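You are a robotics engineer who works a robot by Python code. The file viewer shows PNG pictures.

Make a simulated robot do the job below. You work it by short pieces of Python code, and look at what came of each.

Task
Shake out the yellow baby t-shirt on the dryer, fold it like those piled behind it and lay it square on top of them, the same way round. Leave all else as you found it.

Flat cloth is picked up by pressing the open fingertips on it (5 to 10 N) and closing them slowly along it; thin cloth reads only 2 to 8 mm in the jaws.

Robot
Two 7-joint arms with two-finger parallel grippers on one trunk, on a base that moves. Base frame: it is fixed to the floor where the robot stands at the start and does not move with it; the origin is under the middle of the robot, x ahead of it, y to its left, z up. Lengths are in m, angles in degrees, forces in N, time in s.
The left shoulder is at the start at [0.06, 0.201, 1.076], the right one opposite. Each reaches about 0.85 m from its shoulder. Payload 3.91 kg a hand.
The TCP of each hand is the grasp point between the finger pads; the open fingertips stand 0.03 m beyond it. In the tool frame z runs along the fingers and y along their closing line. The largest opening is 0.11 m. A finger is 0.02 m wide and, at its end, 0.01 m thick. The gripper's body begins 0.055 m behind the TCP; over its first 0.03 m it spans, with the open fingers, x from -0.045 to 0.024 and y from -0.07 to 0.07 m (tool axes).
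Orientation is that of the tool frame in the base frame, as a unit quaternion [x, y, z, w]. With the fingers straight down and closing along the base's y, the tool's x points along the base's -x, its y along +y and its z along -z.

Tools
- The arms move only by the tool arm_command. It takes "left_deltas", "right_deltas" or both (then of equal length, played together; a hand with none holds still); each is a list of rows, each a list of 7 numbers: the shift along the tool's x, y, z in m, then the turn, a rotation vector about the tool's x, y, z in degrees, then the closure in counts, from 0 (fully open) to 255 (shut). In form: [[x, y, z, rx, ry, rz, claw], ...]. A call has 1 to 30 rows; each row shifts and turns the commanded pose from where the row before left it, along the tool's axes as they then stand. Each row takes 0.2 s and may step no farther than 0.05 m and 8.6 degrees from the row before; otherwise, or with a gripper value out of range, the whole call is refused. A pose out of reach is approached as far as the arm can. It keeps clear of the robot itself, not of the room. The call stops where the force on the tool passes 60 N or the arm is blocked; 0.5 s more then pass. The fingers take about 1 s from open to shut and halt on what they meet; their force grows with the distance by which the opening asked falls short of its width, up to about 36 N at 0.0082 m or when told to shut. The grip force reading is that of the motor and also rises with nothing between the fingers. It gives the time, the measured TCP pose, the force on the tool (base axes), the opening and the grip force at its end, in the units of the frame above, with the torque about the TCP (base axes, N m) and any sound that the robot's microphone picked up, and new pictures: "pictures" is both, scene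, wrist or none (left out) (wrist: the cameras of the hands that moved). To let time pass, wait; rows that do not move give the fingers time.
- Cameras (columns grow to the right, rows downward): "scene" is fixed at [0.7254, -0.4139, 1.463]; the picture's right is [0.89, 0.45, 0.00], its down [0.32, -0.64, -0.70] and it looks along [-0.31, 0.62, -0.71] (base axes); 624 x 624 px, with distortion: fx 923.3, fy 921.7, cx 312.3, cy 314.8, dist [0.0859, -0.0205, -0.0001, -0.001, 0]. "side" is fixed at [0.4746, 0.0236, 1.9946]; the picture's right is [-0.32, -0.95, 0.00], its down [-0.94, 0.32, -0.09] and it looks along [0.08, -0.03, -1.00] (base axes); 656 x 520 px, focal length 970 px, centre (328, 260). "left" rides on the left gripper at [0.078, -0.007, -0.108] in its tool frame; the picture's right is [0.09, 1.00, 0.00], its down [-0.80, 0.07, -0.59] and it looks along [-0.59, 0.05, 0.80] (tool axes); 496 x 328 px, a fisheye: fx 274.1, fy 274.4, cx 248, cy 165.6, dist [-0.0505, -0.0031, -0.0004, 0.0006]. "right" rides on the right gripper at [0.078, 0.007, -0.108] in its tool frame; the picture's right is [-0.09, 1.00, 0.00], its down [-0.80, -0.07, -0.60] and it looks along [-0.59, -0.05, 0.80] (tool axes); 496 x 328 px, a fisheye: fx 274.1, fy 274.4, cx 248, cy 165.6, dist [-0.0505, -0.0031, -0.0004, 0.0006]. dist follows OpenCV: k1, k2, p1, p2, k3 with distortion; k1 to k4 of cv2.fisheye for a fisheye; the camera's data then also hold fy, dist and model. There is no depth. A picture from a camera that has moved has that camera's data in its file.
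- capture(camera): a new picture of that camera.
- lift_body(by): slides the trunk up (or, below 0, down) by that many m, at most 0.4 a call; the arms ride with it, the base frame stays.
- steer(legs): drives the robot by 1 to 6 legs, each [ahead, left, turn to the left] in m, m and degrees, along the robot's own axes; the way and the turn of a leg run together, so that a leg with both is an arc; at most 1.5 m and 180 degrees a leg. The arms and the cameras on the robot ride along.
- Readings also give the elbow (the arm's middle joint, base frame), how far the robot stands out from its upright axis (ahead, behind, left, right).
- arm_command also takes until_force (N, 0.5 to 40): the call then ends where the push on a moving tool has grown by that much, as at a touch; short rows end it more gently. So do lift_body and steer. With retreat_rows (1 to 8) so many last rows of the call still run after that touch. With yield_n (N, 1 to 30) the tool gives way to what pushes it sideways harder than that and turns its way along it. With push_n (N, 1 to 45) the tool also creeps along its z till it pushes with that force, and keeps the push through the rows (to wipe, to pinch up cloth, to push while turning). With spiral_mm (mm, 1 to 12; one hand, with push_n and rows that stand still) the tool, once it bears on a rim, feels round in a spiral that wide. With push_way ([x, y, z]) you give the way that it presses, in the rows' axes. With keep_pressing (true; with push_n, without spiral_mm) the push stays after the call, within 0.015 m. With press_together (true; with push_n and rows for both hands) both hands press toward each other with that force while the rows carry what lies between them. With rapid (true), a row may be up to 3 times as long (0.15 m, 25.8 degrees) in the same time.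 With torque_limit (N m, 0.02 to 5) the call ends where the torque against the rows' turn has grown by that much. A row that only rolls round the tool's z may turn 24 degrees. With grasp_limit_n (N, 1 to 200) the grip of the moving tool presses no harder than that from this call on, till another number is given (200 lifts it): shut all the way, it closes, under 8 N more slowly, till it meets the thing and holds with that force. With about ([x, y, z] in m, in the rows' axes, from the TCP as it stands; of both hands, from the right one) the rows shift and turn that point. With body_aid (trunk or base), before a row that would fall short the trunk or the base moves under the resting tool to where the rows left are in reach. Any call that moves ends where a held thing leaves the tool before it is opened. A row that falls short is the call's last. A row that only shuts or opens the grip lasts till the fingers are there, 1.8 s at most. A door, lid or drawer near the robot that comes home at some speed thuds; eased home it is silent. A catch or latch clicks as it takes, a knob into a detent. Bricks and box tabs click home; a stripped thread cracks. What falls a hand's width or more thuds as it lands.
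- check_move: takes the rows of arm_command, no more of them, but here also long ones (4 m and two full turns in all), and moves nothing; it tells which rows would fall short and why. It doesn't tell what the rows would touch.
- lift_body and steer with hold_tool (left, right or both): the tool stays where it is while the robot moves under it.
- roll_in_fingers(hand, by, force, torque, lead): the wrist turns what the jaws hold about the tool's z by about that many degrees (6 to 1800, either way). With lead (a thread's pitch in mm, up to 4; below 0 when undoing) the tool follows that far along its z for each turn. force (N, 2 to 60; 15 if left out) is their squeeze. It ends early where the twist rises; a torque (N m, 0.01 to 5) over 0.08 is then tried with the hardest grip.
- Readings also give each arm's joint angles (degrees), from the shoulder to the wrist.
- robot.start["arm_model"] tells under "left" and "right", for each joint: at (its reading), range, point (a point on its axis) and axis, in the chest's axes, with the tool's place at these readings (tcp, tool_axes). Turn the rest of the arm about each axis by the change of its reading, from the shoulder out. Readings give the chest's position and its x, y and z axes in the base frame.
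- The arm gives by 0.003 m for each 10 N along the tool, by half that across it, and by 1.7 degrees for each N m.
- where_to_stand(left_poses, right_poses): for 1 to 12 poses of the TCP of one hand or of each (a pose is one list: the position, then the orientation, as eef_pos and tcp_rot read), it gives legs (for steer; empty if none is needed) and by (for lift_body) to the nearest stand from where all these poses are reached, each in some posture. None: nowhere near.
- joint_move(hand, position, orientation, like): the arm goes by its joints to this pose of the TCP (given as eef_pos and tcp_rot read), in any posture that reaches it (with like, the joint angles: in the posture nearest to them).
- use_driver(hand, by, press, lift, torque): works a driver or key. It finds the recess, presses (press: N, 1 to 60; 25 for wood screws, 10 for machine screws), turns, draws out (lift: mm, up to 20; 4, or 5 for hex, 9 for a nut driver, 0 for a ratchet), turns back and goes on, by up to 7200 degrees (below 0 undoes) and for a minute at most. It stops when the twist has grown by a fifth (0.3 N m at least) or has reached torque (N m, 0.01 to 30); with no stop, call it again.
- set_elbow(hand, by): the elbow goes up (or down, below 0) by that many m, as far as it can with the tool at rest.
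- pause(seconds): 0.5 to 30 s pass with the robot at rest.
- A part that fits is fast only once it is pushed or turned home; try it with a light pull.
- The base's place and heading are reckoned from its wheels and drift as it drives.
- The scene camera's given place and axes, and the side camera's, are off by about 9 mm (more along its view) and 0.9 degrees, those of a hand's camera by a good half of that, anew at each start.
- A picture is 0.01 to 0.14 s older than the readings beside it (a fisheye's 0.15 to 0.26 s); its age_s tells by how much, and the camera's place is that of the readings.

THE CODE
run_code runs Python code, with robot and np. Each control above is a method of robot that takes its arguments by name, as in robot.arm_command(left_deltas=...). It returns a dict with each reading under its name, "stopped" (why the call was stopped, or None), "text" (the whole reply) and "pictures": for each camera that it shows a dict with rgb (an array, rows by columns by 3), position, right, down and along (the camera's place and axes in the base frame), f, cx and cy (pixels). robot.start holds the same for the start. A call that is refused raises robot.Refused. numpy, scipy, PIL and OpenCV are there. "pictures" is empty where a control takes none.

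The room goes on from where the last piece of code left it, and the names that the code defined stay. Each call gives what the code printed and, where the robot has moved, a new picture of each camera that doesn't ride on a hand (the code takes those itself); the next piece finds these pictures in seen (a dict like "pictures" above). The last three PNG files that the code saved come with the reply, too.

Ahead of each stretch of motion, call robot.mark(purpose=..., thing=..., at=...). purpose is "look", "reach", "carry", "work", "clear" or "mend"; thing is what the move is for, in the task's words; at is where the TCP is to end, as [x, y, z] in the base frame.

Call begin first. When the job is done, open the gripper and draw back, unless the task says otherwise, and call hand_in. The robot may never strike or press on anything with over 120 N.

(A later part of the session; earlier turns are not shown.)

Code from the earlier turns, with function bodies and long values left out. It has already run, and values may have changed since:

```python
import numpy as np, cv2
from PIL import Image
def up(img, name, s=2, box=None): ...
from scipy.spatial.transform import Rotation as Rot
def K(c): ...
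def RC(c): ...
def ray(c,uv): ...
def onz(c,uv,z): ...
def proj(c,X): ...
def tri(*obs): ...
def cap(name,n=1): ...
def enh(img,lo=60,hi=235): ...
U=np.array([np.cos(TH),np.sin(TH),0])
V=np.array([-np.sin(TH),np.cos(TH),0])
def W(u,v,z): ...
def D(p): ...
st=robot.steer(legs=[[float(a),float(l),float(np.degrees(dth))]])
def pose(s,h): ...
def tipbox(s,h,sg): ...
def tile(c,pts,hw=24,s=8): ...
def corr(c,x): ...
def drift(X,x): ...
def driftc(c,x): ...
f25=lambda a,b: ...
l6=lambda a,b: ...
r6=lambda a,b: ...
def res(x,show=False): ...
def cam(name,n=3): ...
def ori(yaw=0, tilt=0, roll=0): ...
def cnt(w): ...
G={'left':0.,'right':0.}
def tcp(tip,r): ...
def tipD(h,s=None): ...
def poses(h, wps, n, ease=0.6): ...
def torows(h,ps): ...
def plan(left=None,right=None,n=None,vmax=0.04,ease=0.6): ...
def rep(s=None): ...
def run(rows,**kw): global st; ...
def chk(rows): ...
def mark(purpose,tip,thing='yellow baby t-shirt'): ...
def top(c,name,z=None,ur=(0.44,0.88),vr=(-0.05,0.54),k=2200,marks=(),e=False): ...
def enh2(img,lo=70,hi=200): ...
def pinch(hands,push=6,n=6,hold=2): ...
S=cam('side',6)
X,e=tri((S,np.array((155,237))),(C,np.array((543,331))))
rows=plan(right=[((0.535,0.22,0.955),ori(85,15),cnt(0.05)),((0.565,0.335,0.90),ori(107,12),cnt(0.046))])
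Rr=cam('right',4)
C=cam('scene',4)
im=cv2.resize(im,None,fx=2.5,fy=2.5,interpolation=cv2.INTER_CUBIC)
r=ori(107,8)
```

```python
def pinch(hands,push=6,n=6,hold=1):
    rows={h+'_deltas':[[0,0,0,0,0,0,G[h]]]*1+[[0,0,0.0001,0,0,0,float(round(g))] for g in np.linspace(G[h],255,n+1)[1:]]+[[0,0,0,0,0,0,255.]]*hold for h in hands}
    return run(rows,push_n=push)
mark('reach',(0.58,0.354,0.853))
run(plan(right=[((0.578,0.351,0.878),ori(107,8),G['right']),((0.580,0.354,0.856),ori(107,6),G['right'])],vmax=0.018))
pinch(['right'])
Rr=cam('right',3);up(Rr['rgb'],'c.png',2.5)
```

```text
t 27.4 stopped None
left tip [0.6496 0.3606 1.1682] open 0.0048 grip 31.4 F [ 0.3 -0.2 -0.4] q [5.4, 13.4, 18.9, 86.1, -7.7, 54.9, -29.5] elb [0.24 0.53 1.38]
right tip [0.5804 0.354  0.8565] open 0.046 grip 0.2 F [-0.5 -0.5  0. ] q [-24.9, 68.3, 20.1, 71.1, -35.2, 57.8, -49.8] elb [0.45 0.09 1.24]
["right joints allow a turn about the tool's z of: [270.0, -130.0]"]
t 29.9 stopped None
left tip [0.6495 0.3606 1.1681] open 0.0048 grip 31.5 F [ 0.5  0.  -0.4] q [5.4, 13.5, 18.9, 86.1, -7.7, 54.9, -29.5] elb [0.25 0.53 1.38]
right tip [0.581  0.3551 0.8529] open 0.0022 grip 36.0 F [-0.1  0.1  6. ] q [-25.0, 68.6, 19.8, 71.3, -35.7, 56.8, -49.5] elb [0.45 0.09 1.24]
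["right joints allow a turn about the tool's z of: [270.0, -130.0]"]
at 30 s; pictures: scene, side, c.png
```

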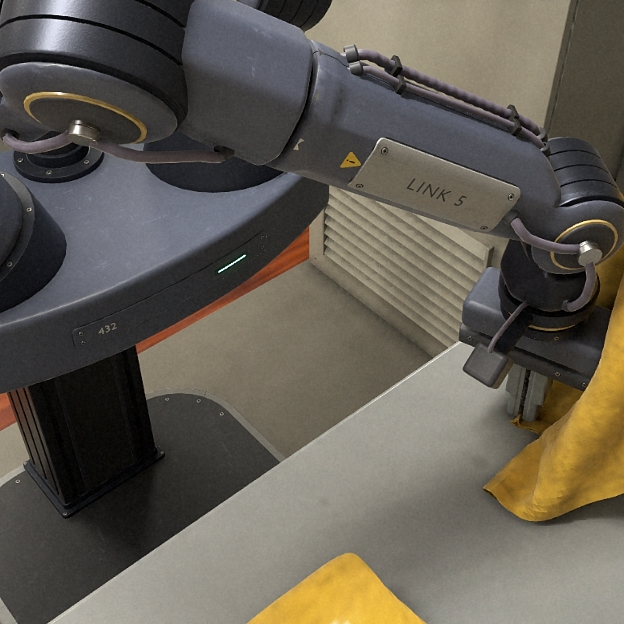

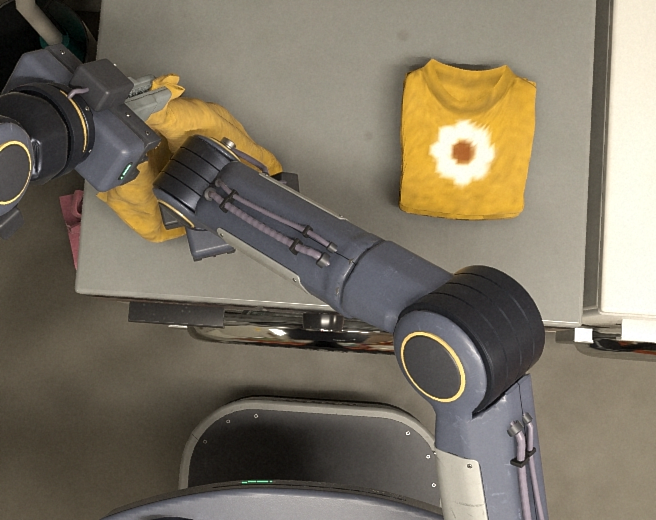

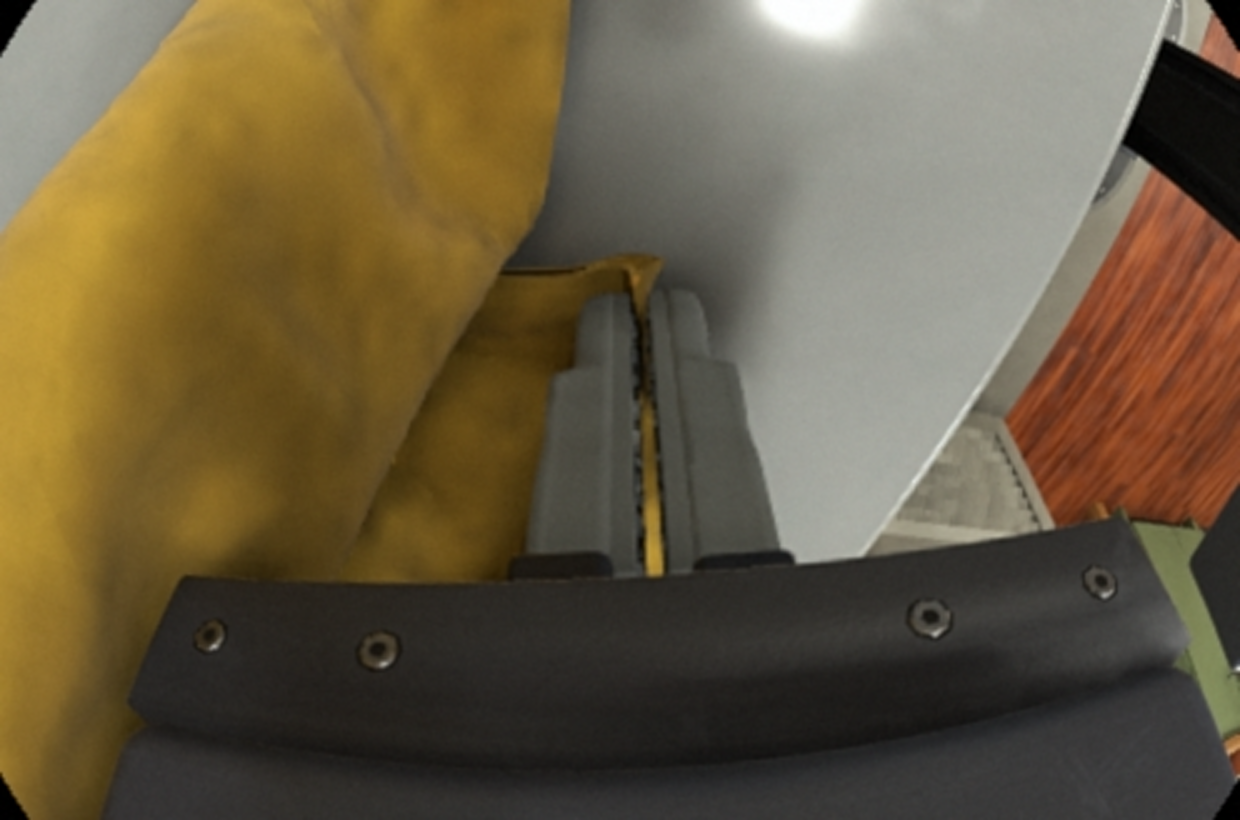

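```python
def orw(yaw,fwd=0,side=0): return Rot.from_rotvec(np.radians(-fwd*V+side*U))*ori(yaw)
print(D(orw(90,30,0).apply([0,0,1])),D(orw(90,0,30).apply([0,0,1])))
rows=plan(left=[((0.62,0.42,1.21),orw(20,32,-10),255,0.5),((0.59,0.48,1.24),orw(85,38,0),255,1)],
          right=[((0.575,0.325,0.90),orw(104,3,6),255,0.15),((0.565,0.20,1.06),orw(97,20,4),255,0.58),((0.59,0.115,1.24),orw(92,38,0),255,1)],ease=0.4)
chk(rows)
```

```text
[ 0.5    0.    -0.866] [-0.     0.5   -0.866]
18 rows: every row is in reach
at 30 s; pictures: scene, side
```

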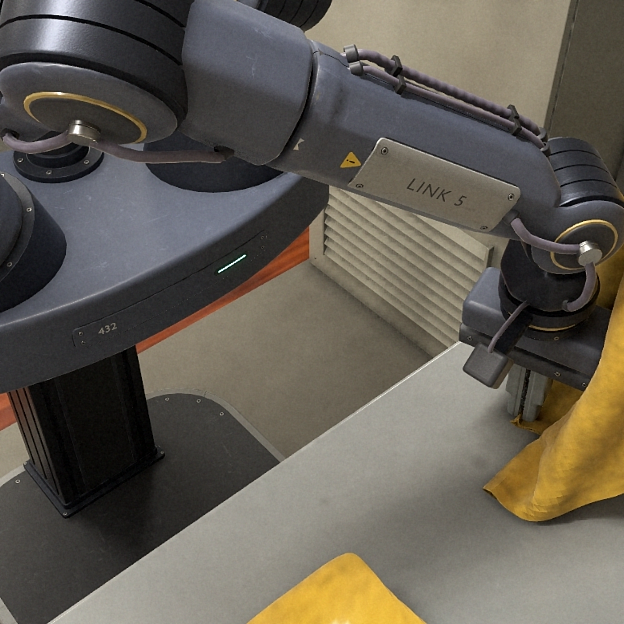

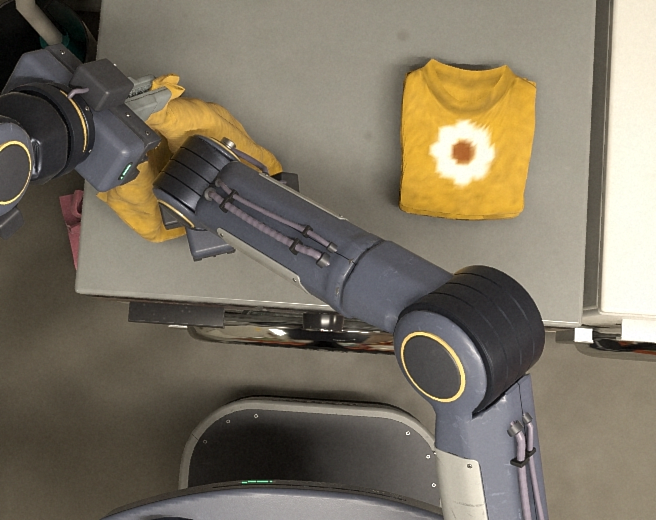

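```python
mark('work',(0.59,0.115,1.24))
run(rows)
L=cam('left',3);up(L['rgb'],'b.png',2.5);Rr=cam('right',3);up(Rr['rgb'],'c.png',2.5)
```

```text
t 34.2 stopped None
left tip [0.5902 0.4791 1.2403] open 0.0044 grip 30.8 F [ 0.4 -0.6 -0.1] q [0.8, -5.0, 11.4, 92.2, -26.0, 58.6, 96.4] elb [0.14 0.53 1.39]
right tip [0.5922 0.1143 1.238 ] open 0.0022 grip 36.4 F [-0.3  0.2 -0.4] q [-23.4, 8.5, 16.3, 89.6, -43.0, 66.6, -48.0] elb [ 0.21 -0.08  1.4 ]
["left joints allow a turn about the tool's z of: [270.0, -70.0]", "right joints allow a turn about the tool's z of: [220.0, -120.0]"]
at 35 s; pictures: scene, side, b.png, c.png
```

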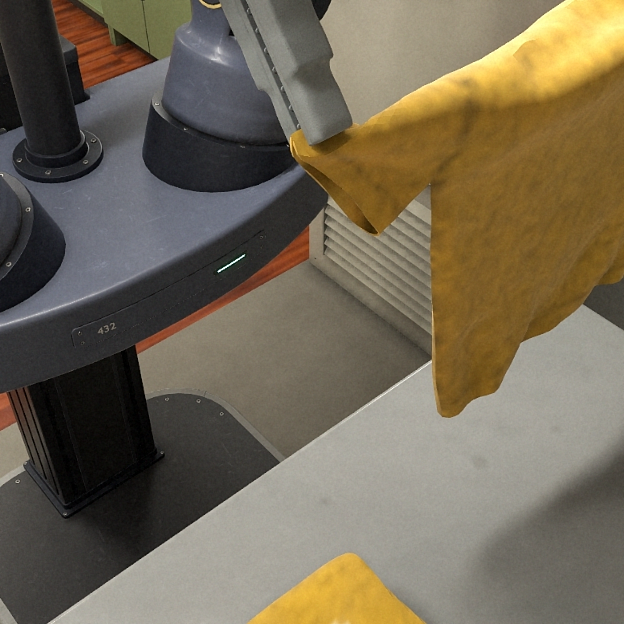

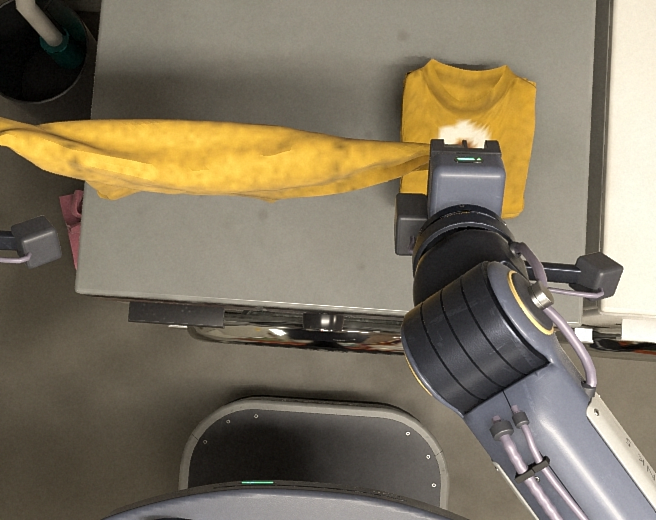

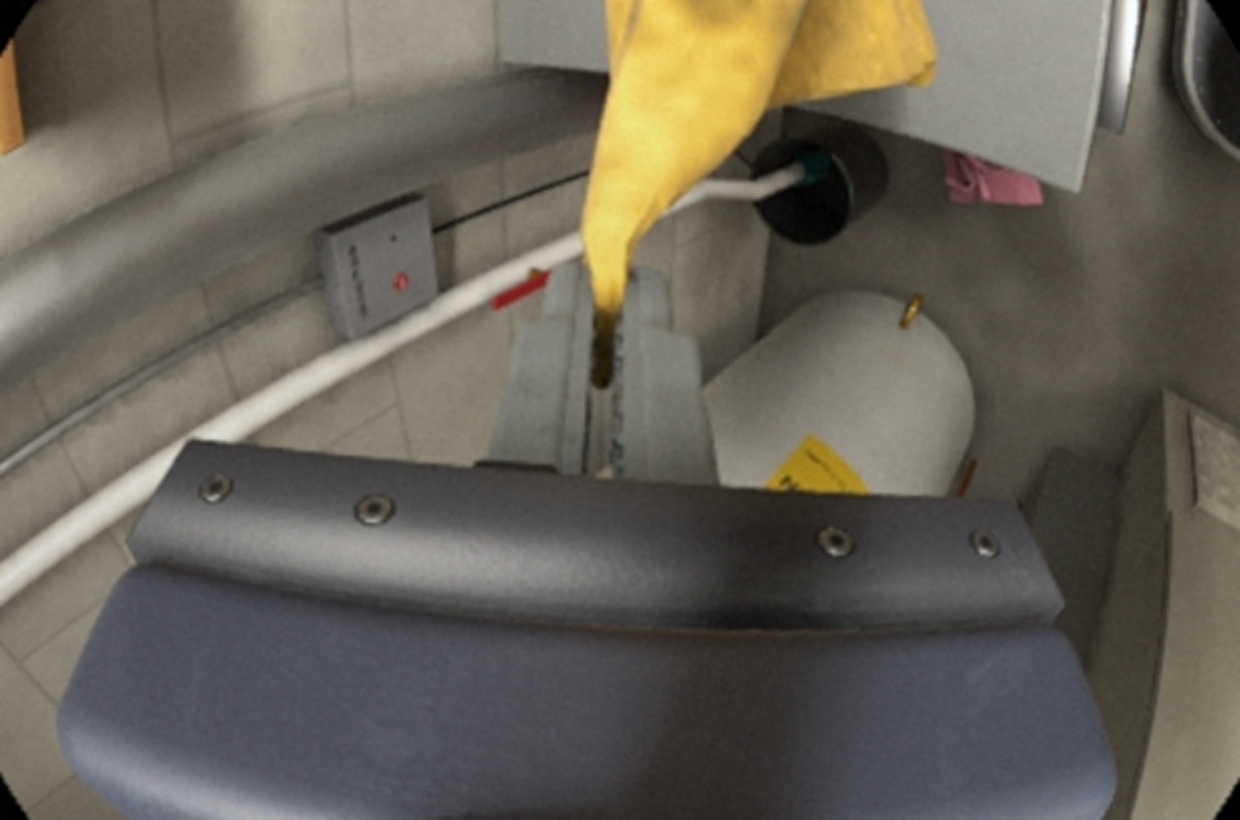

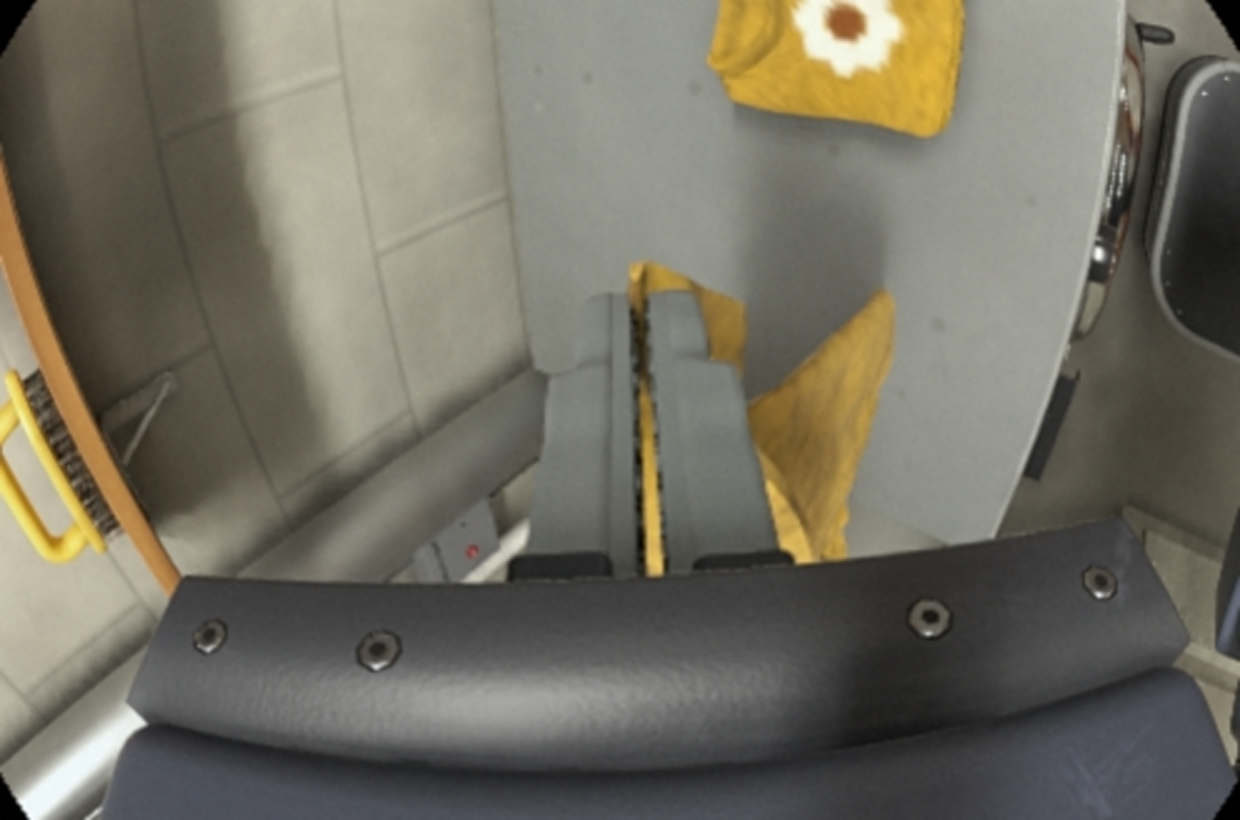

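```python
S=cam('side',5);C=cam('scene',5)
up(S['rgb'],'a.png',3.4,(0,90,450,230));up(C['rgb'],'b.png',3,(280,0,624,430))
X,e=tri((C,np.array((447,416))),(Rr,np.array(f25(885,292))));print('hem corner',D(X),e)
X,e=tri((C,np.array((378,234))),(Rr,np.array(f25(745,305))));print('cuff low',D(X),e)
X,e=tri((C,np.array((431,184))),(Rr,np.array(f25(748,410))));print('armpit',D(X),e)
X,e=tri((S,np.array((104,198))),(L,np.array(f25(933,80))));print('hem L',D(X),e)
```

```text
hem corner [0.6081 0.2125 0.9826] [array([-1.3,  0.9]), array([-0.3,  0.6])]
cuff low [0.6019 0.1391 1.1759] [array([-4. ,  3.8]), array([-1.6,  3.1])]
armpit [0.5975 0.1768 1.1812] [array([-8. ,  9.3]), array([-3.5,  6.6])]
hem L [0.5774 0.4384 1.0087] [array([0.6, 1.3]), array([-1.1,  0.2])]
at 35 s; pictures: a.png, b.png
```

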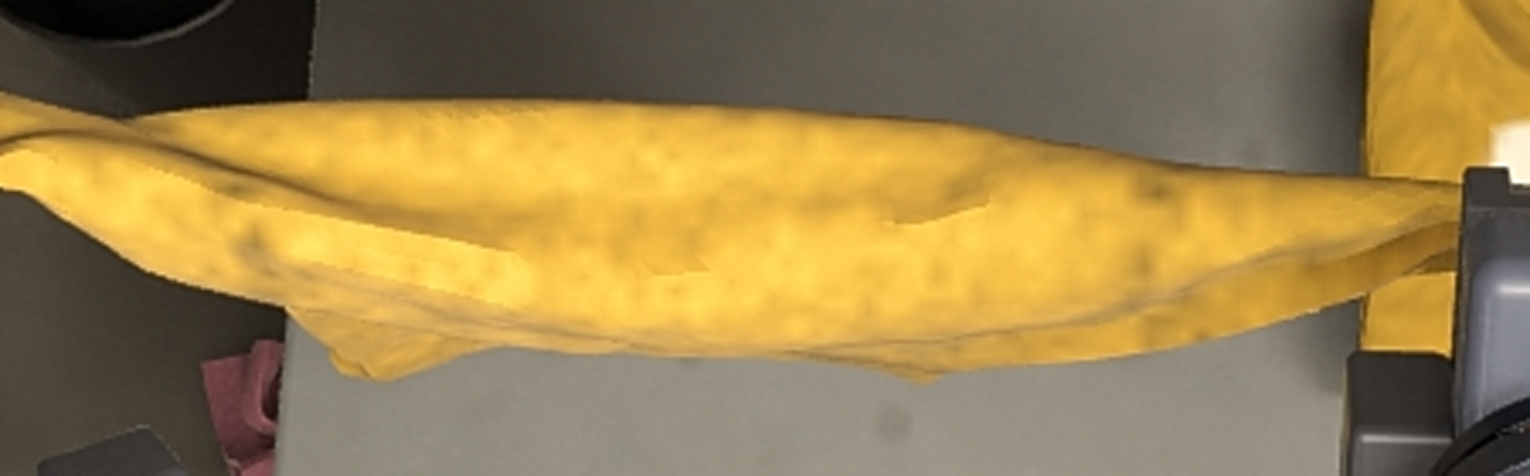

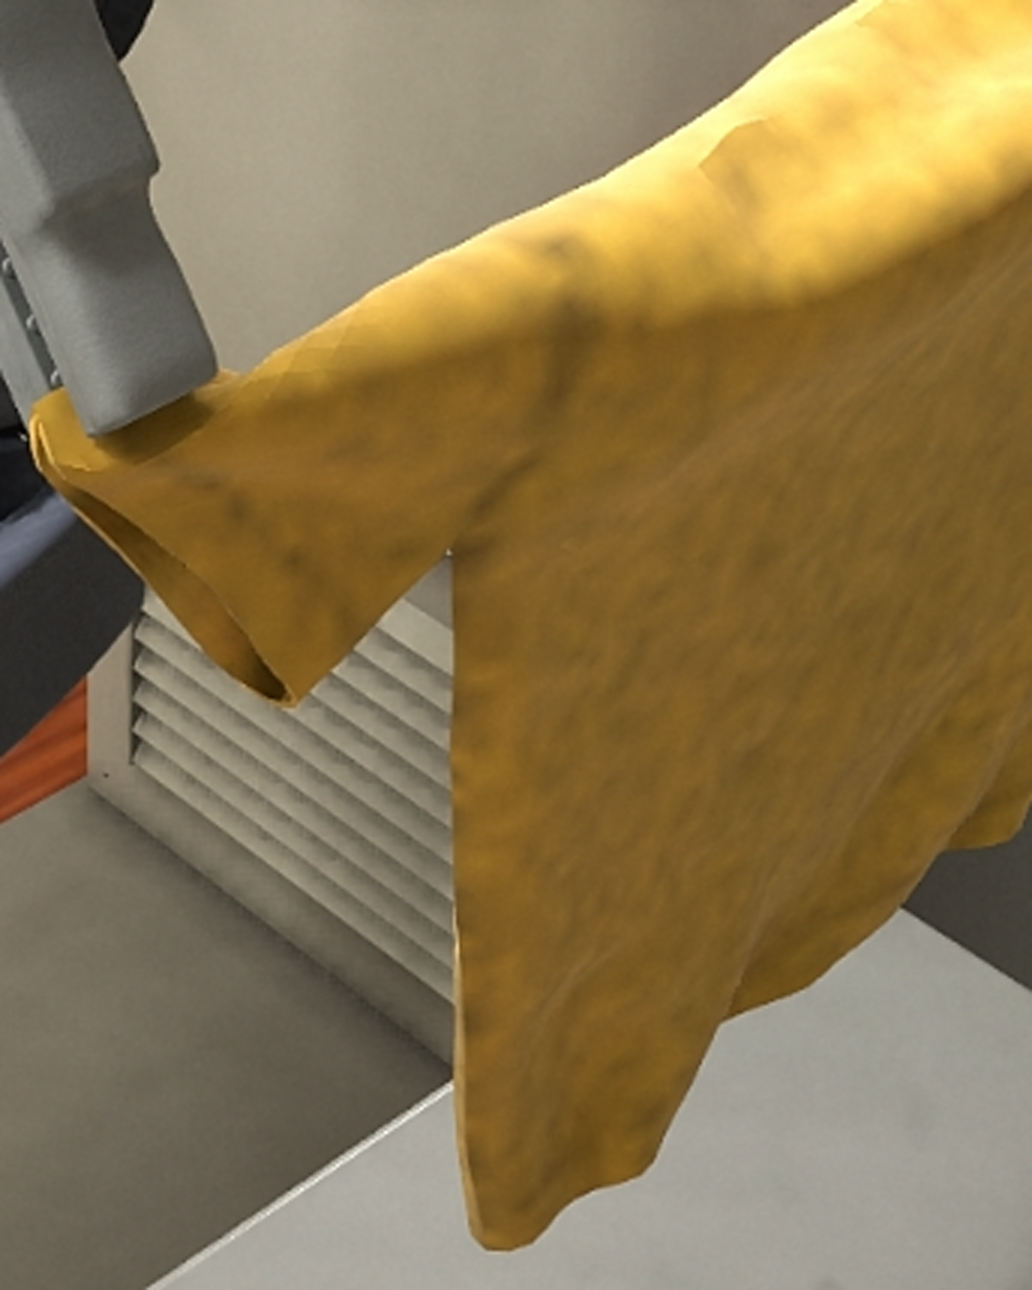

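```python
print('R cam',D(Rr['position']),'L cam',D(L['position']))
for uv in [(2,150),(40,310),(100,460),(178,585)]:
    d=D(ray(Rr,np.array(f25(*uv)))); o=D(Rr['position']); print('R',d,[ (o+d*(u-o[0])/d[0]).round(3) for u in(0.9,1.0,1.1)])
for uv in [(22,150),(14,50)]:
    d=D(ray(L,np.array(f25(*uv)))); o=D(L['position']); print('L',d,[ (o+d*(u-o[0])/d[0]).round(3) for u in(0.9,1.0,1.1)])
for uv in [(170,378),(120,460),(100,420)]:
    d=D(ray(Rr,np.array(f25(*uv)))); o=D(Rr['position']); print('bracket',d,[ (o+d*(u-o[0])/d[0]).round(3) for u in(1.0,1.1,1.2)])
print('back edge',D(onz(Rr,[f25(495,10),f25(510,200),f25(533,365)],0.85)))
```

```text
R cam [0.5176 0.0421 1.3374] L cam [0.5029 0.4017 1.3496]
R [ 0.9999 -0.011   0.0012] [array([0.9  , 0.038, 1.338]), array([1.   , 0.037, 1.338]), array([1.1  , 0.036, 1.338])]
R [0.9751 0.2213 0.0136] [array([0.9  , 0.129, 1.343]), array([1.   , 0.152, 1.344]), array([1.1  , 0.174, 1.346])]
R [0.9004 0.4344 0.0228] [array([0.9  , 0.227, 1.347]), array([1.   , 0.275, 1.35 ]), array([1.1  , 0.323, 1.352])]
R [0.7929 0.6091 0.0166] [array([0.9  , 0.336, 1.345]), array([1.   , 0.413, 1.348]), array([1.1 , 0.49, 1.35])]
L [ 0.998  0.059 -0.022] [array([0.9  , 0.425, 1.341]), array([1.   , 0.431, 1.339]), array([1.1  , 0.437, 1.336])]
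L [ 0.9959 -0.085  -0.0315] [array([0.9  , 0.368, 1.337]), array([1.   , 0.359, 1.334]), array([1.1  , 0.351, 1.331])]
bracket [ 0.9102  0.3934 -0.13  ] [array([1.   , 0.251, 1.269]), array([1.1  , 0.294, 1.254]), array([1.2  , 0.337, 1.24 ])]
bracket [ 0.8934  0.4492 -0.005 ] [array([1.   , 0.285, 1.335]), array([1.1  , 0.335, 1.334]), array([1.2  , 0.385, 1.334])]
bracket [ 0.9198  0.3923 -0.0053] [array([1.   , 0.248, 1.335]), array([1.1  , 0.29 , 1.334]), array([1.2  , 0.333, 1.333])]
back edge [[1.0515 0.0571 0.85  ]
 [1.0586 0.274  0.85  ]
 [1.0558 0.4899 0.85  ]]
at 35 s; pictures: none, as the robot has not moved
```

```python
def both(offs,g=255):
    rows={}
    for h in('left','right'):
        p,r=pose(st,h); rows[h+'_deltas']=torows(h,[(p+W(*o),r,g) for o in offs])
    return rows
offs=[(0.02,0.01,0.055),(0.02,0.01,0.055),(-0.015,0.015,-0.05),(-0.015,0.015,-0.05),(0.025,0.02,0.055),(0.025,0.02,0.055),(-0.015,0.025,-0.05),(-0.015,0.025,-0.05),(0.025,0.03,0.045),(0.025,0.03,0.045),(0.03,0.035,-0.04),(0.03,0.035,-0.04)]
rows=both(offs)
mark('work',(0.62,0.15,1.2))
run(rows,rapid=True)
L=cam('left',3);up(L['rgb'],'b.png',2);Rr=cam('right',3);up(Rr['rgb'],'c.png',2)
```

```text
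t 38.4 stopped None
left tip [0.6188 0.5139 1.2003] open 0.0044 grip 30.3 F [ 0.4 -0.4  0. ] q [5.1, -1.1, 7.1, 93.3, -22.6, 50.4, 89.2] elb [0.16 0.53 1.39]
right tip [0.6213 0.1492 1.1976] open 0.0022 grip 36.0 F [0.2 0.1 0.2] q [-24.9, 16.1, 15.5, 89.9, -47.6, 61.6, -41.4] elb [ 0.25 -0.06  1.39]
["left joints allow a turn about the tool's z of: [260.0, -80.0]", "right joints allow a turn about the tool's z of: [220.0, -130.0]"]
at 39 s; pictures: scene, side, b.png, c.png
```

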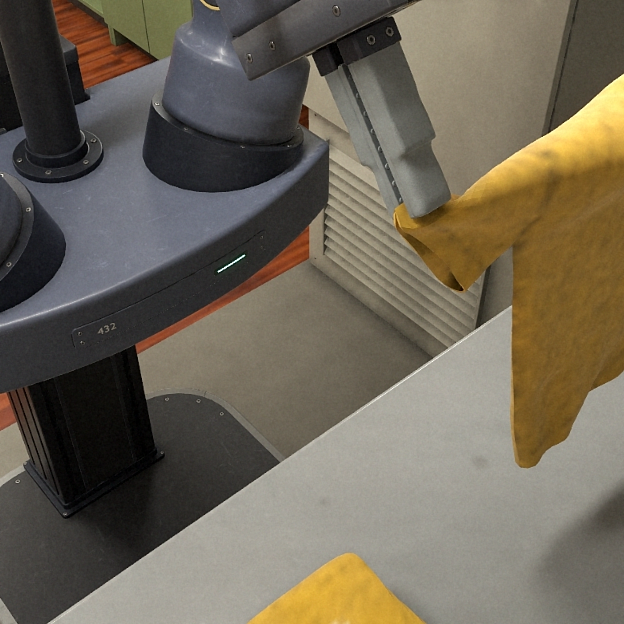

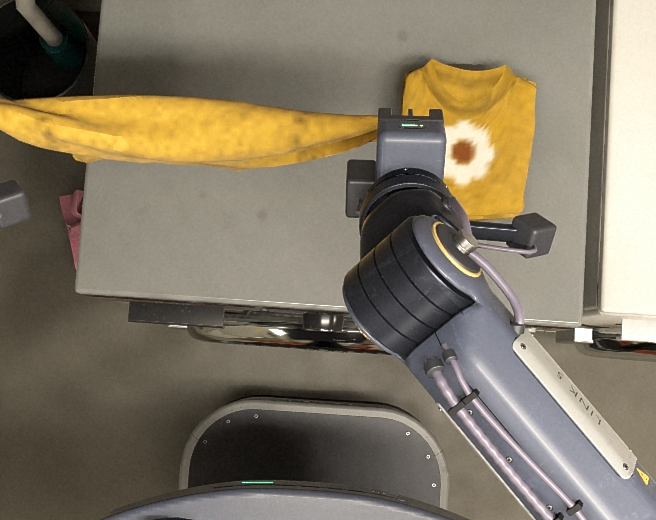

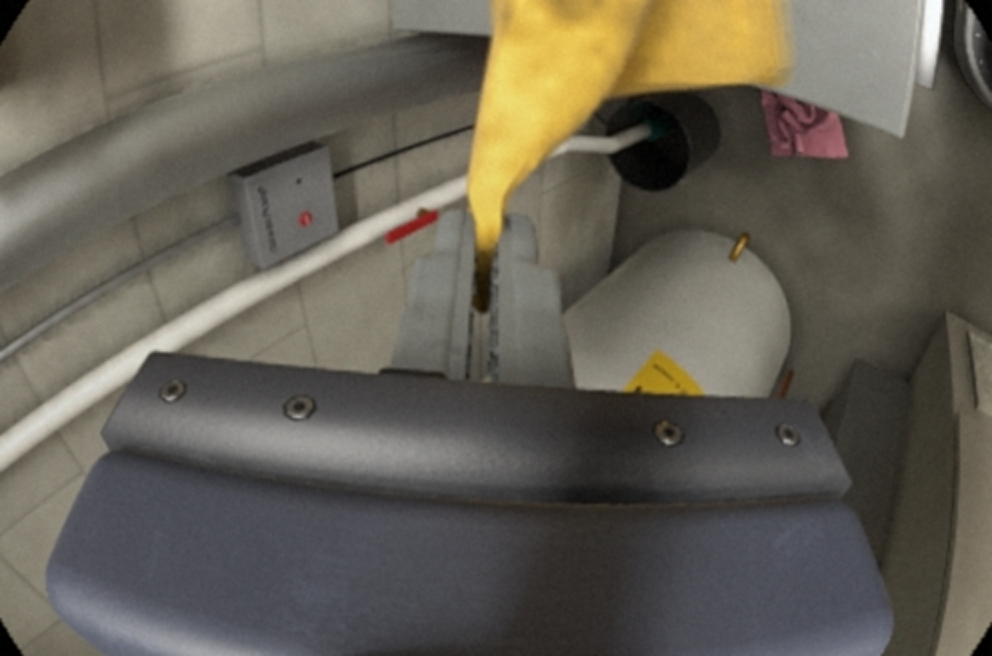

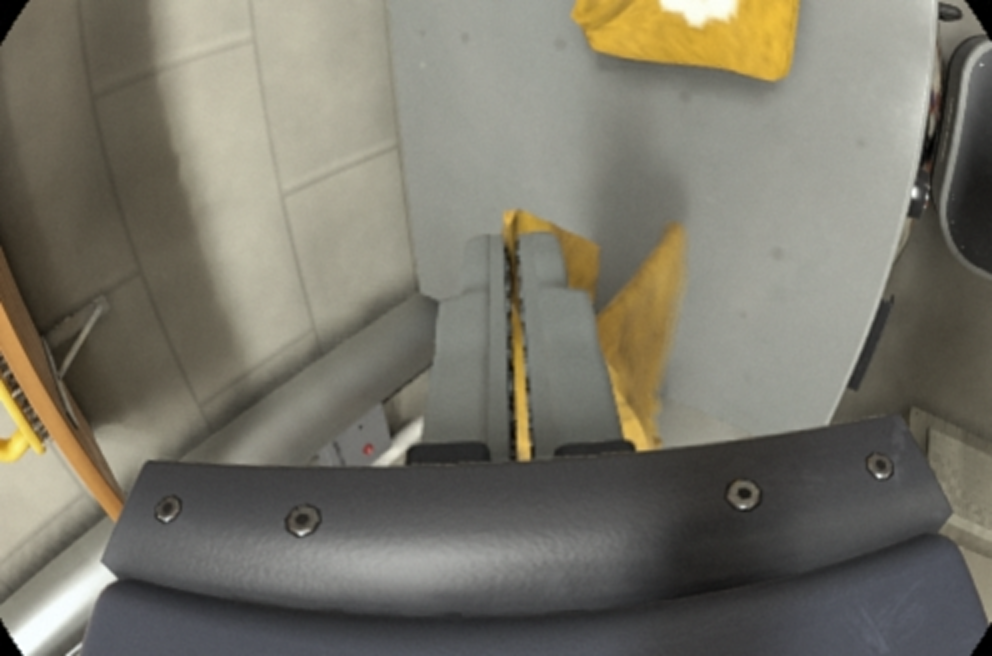

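```python
pr=[((0.76,0.153,1.175),42,0.24),((0.85,0.153,1.125),48,0.42),((0.825,0.153,1.075),44,0.55),((0.73,0.153,0.995),30,0.78),((0.635,0.153,0.94),16,1)]
du=[0.012,0.02,0.025,0.03,0.033]; dz=[-0.015,-0.025,-0.022,-0.012,-0.005]
rows=plan(right=[(p,orw(92+8*t,f),255,t) for p,f,t in pr],
          left=[((p[0]+a,p[1]+0.363,p[2]+b),orw(85-8*t,f),255,t) for (p,f,t),a,b in zip(pr,du,dz)],vmax=0.033,ease=0.3)
chk(rows)
```

```text
27 rows: every row is in reach
at 41 s; pictures: scene, side
```

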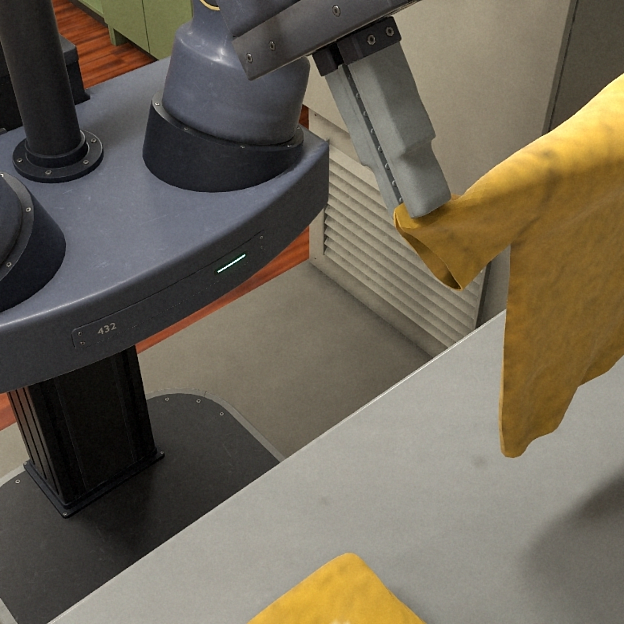

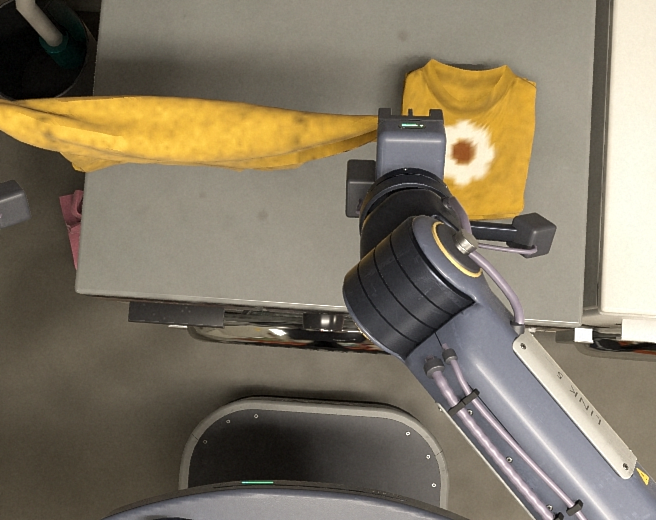

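```python
mark('work',(0.635,0.153,0.94))
run(rows)
L=cam('left',3);up(L['rgb'],'b.png',2);Rr=cam('right',3);up(Rr['rgb'],'c.png',2)
S=cam('side',3);top(S,'a.png',z=0.87,vr=(0.0,0.58))
```

```text
t 46.6 stopped None
left tip [0.6688 0.516  0.9346] open 0.0042 grip 29.8 F [ 0.3 -0.3 -0.1] q [11.2, 32.0, 3.1, 91.0, -28.5, 40.9, 84.8] elb [0.34 0.54 1.33]
right tip [0.6344 0.1527 0.9396] open 0.0022 grip 36.4 F [ 0.4 -0.5  0. ] q [-13.3, 40.8, 13.0, 95.4, -47.6, 47.1, -46.2] elb [ 0.38 -0.03  1.33]
["left joints allow a turn about the tool's z of: [280.0, -150.0]", "right joints allow a turn about the tool's z of: [300.0, -140.0]"]
at 47 s; pictures: scene, side, b.png, c.png, a.png
```

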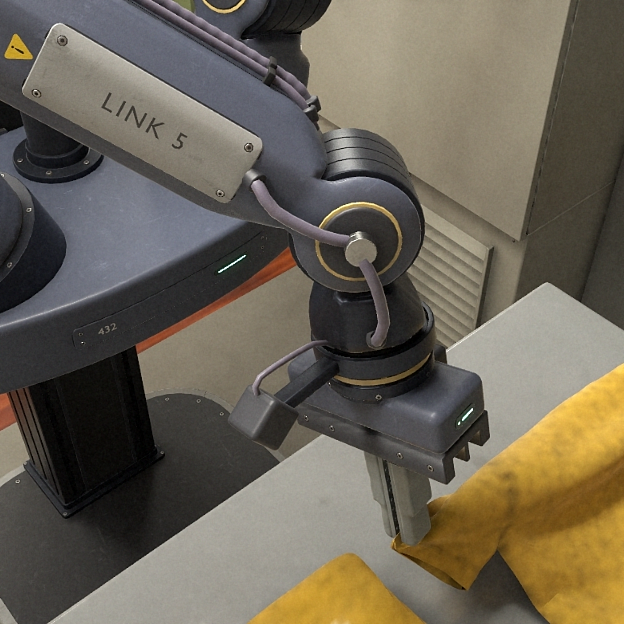

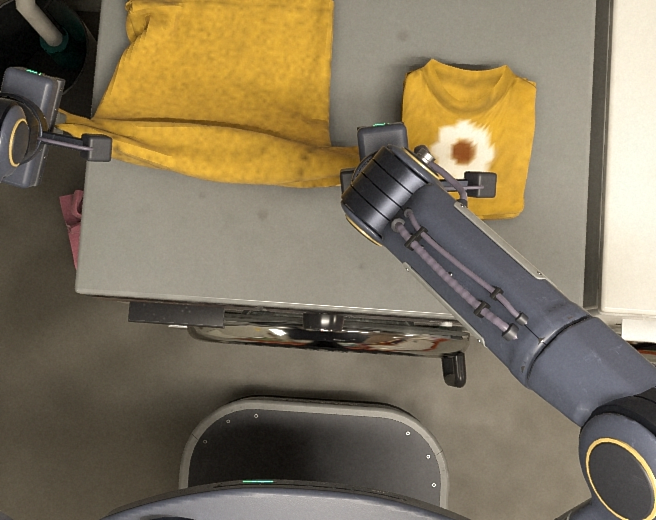

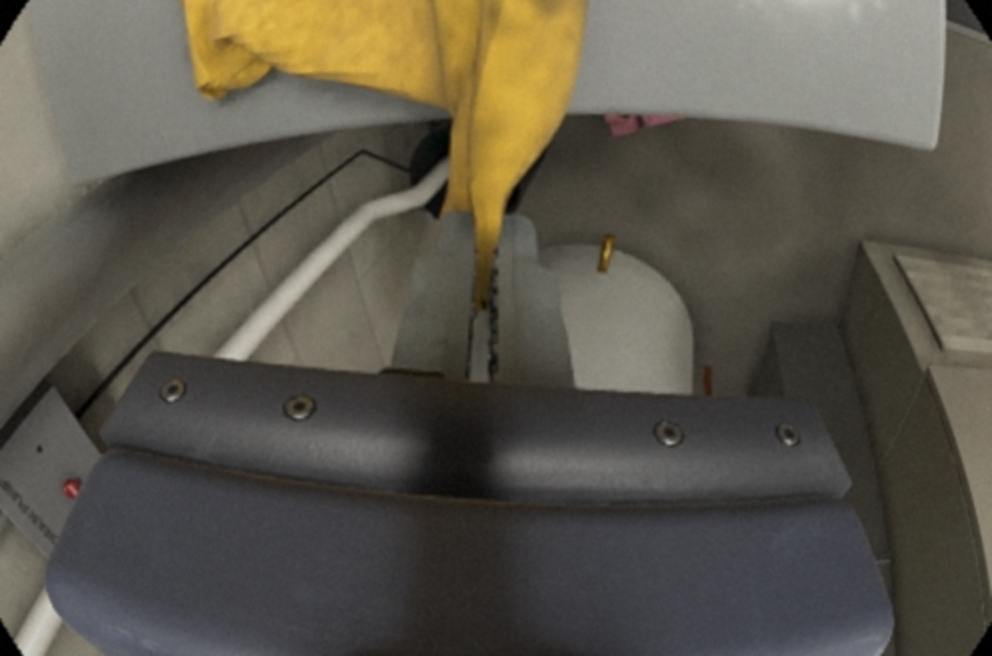

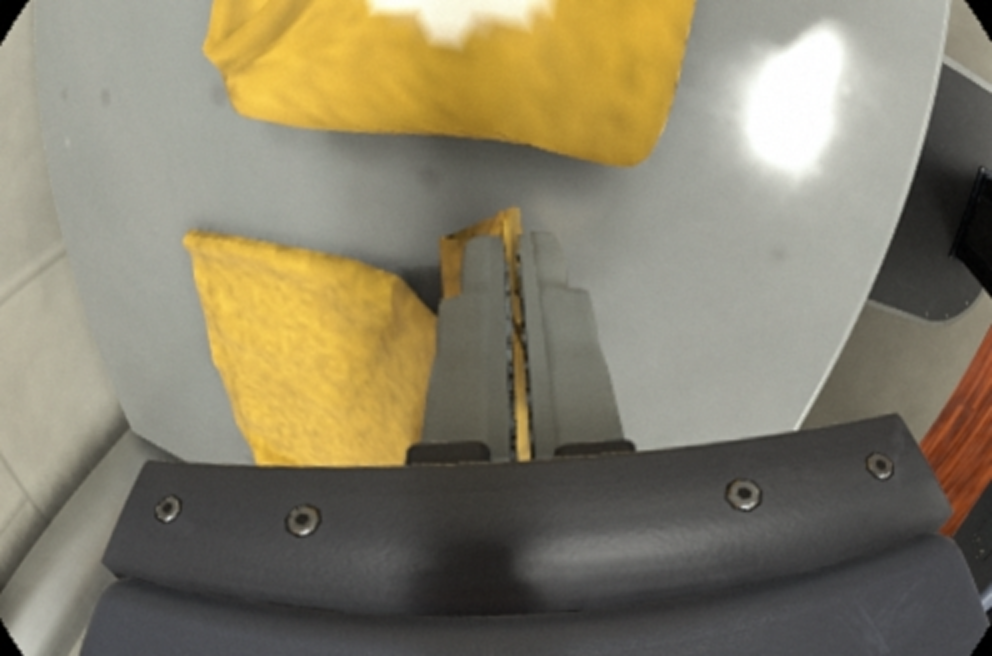

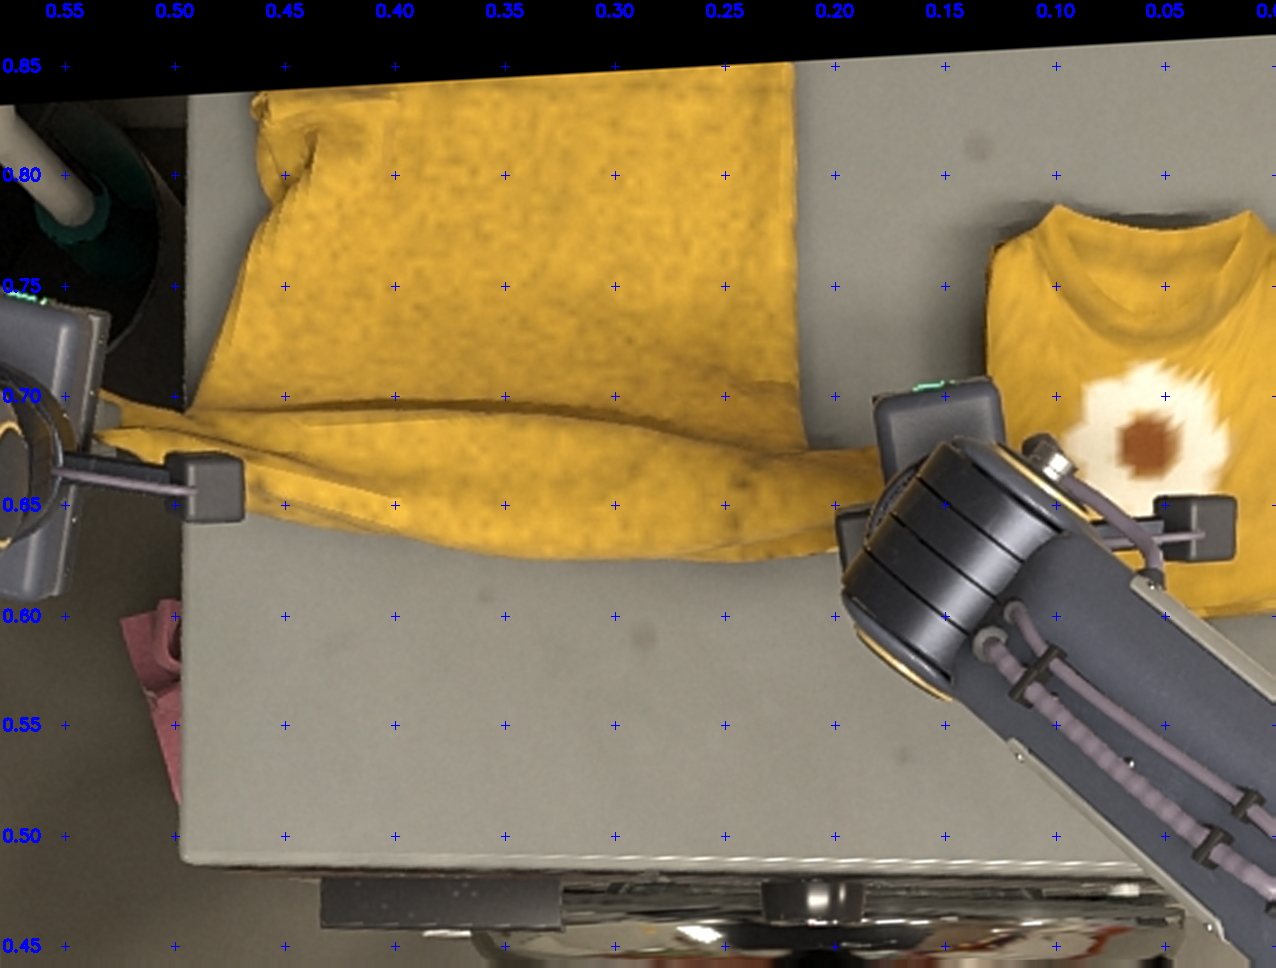

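```python
rows=plan(right=[((0.645,0.158,0.905),orw(100,10),255),((0.68,0.16,0.878),orw(101,3),255),((0.715,0.16,0.862),orw(102,0),255)],
          left=[((0.678,0.516,0.903),orw(77,10),255),((0.71,0.516,0.877),orw(76,3),255),((0.742,0.516,0.862),orw(75,0),255)],vmax=0.02)
chk(rows)
mark('work',(0.715,0.16,0.862))
run(rows)
L=cam('left',3);up(L['rgb'],'b.png',2)
S=cam('side',3);top(S,'a.png',z=0.86,vr=(0.0,0.58))
```

```text
9 rows: every row is in reach
t 49.0 stopped None
left tip [0.7422 0.516  0.8623] open 0.0042 grip 29.2 F [-0.2  0.   0.1] q [10.5, 58.9, 3.2, 52.8, -24.5, 66.8, 76.3] elb [0.45 0.52 1.22]
right tip [0.7148 0.1603 0.8611] open 0.0022 grip 35.4 F [-0.2 -0.4  0.3] q [-7.7, 66.6, 16.8, 57.8, -38.0, 67.7, -68.8] elb [0.47 0.   1.22]
["left joints allow a turn about the tool's z of: [260.0, -120.0]", "right joints allow a turn about the tool's z of: [270.0, -110.0]"]
at 49 s; pictures: scene, side, b.png, a.png
```

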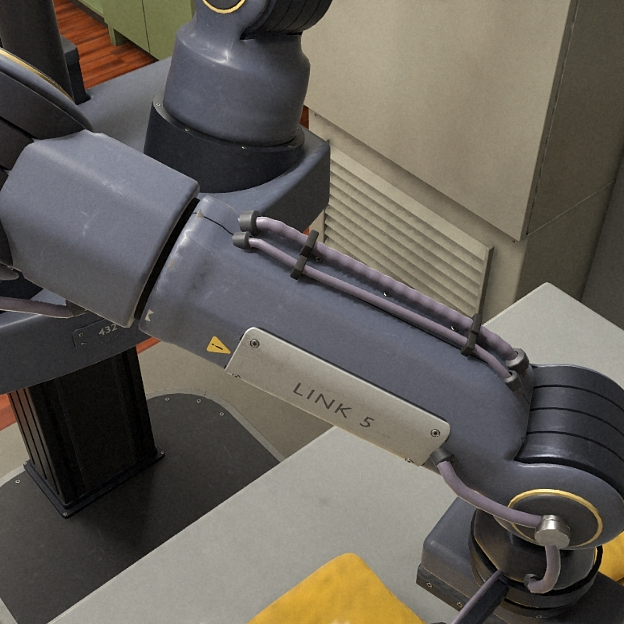

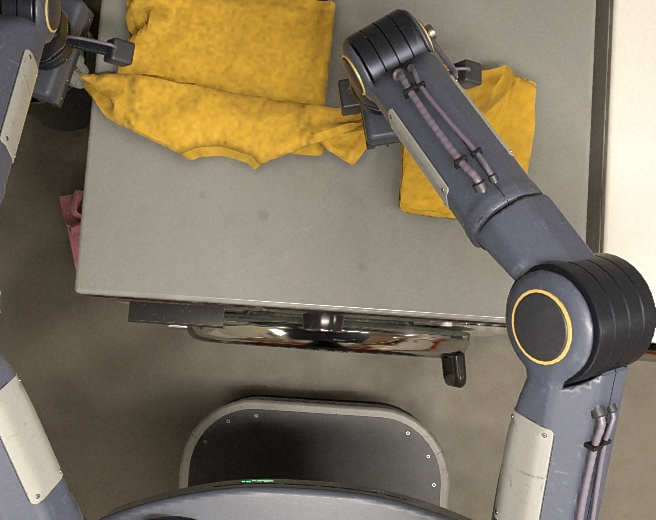

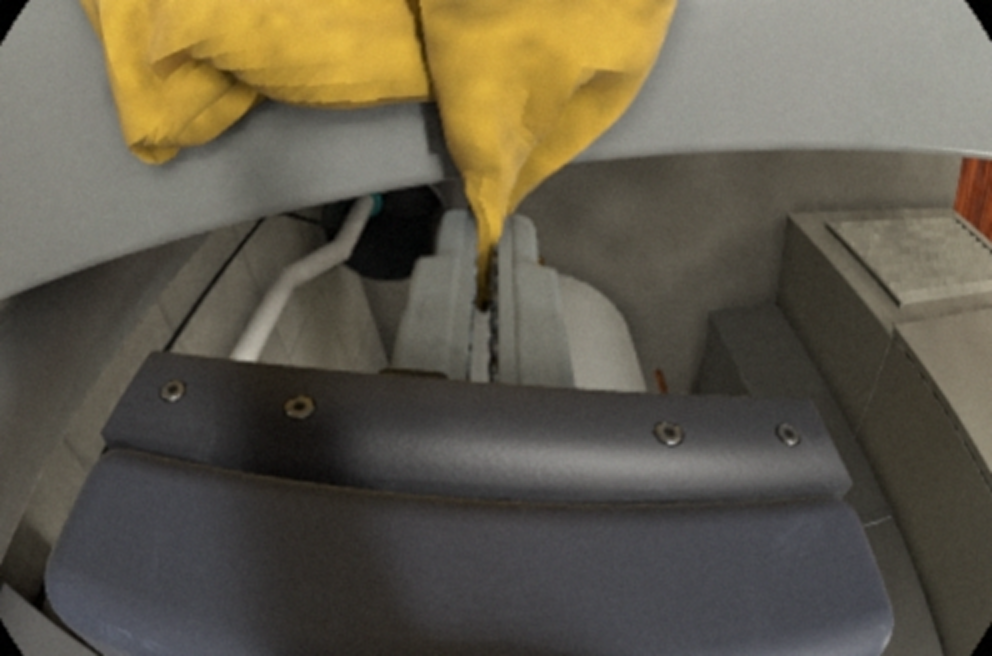

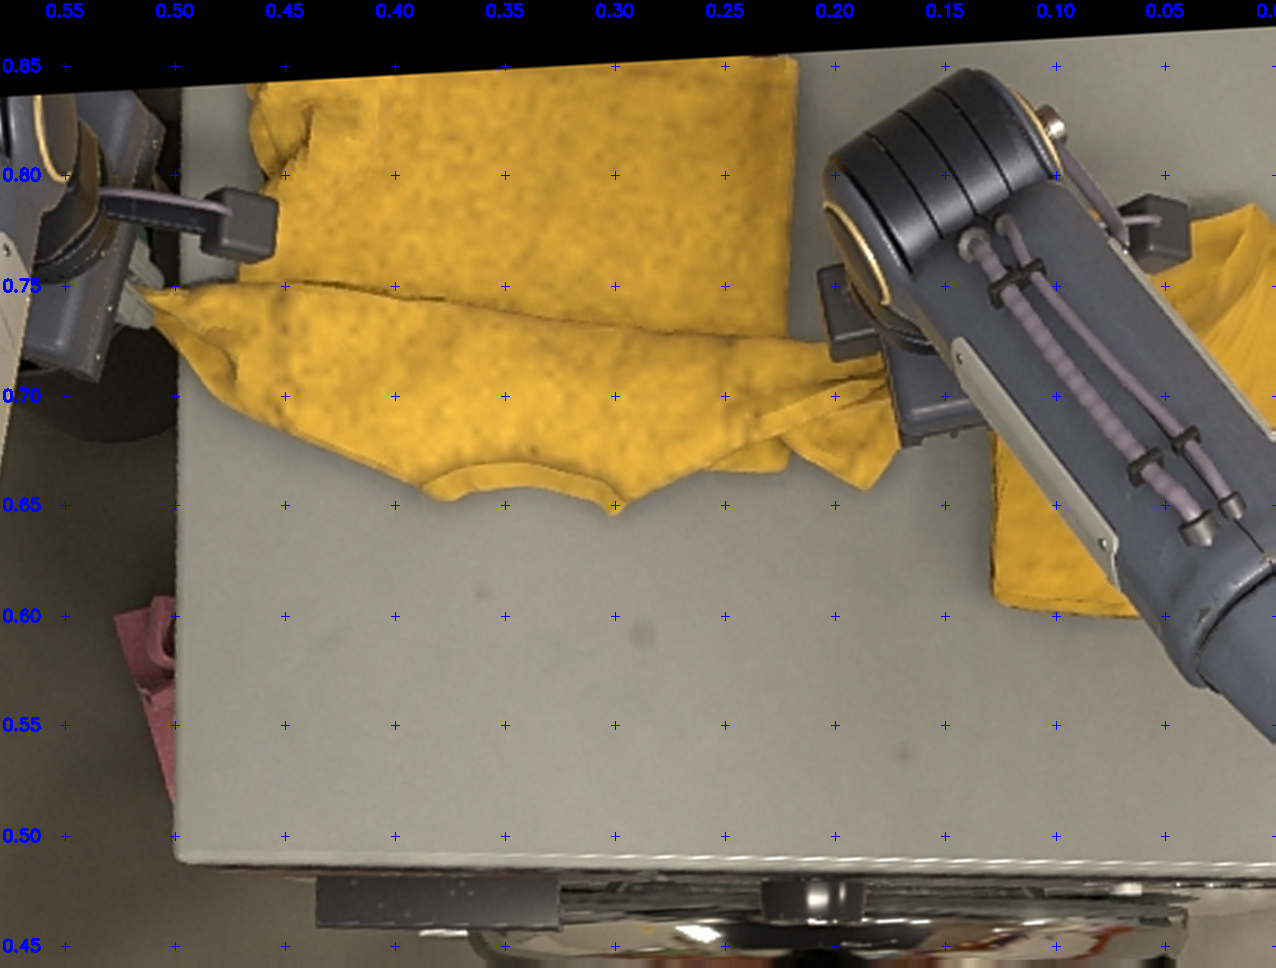

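```python
rows=plan(right=[((0.65,0.16,0.867),orw(102,0),255),((0.575,0.158,0.864),orw(105,0),255)],
          left=[((0.667,0.516,0.866),orw(75,0),255),((0.582,0.516,0.863),orw(72,0),255)],vmax=0.02)
mark('work',(0.575,0.158,0.864))
run(rows)
L=cam('left',3);up(L['rgb'],'b.png',2);Rr=cam('right',3);up(Rr['rgb'],'c.png',2)
S=cam('side',3);top(S,'a.png',z=0.856,vr=(0.0,0.58))
```

```text
t 51.6 stopped None
left tip [0.5816 0.5168 0.8632] open 0.0042 grip 29.8 F [ 0.4 -0.2 -0.3] q [13.1, 35.7, 1.1, 98.0, -29.2, 45.7, 80.6] elb [0.36 0.55 1.32]
right tip [0.5758 0.1579 0.8647] open 0.0022 grip 36.2 F [ 0.1 -0.8  0.4] q [-8.2, 49.5, 16.7, 95.7, -41.6, 51.7, -54.4] elb [ 0.42 -0.03  1.29]
["left joints allow a turn about the tool's z of: [280.0, -160.0]", "right joints allow a turn about the tool's z of: [300.0, -130.0]"]
at 52 s; pictures: scene, side, b.png, c.png, a.png
```

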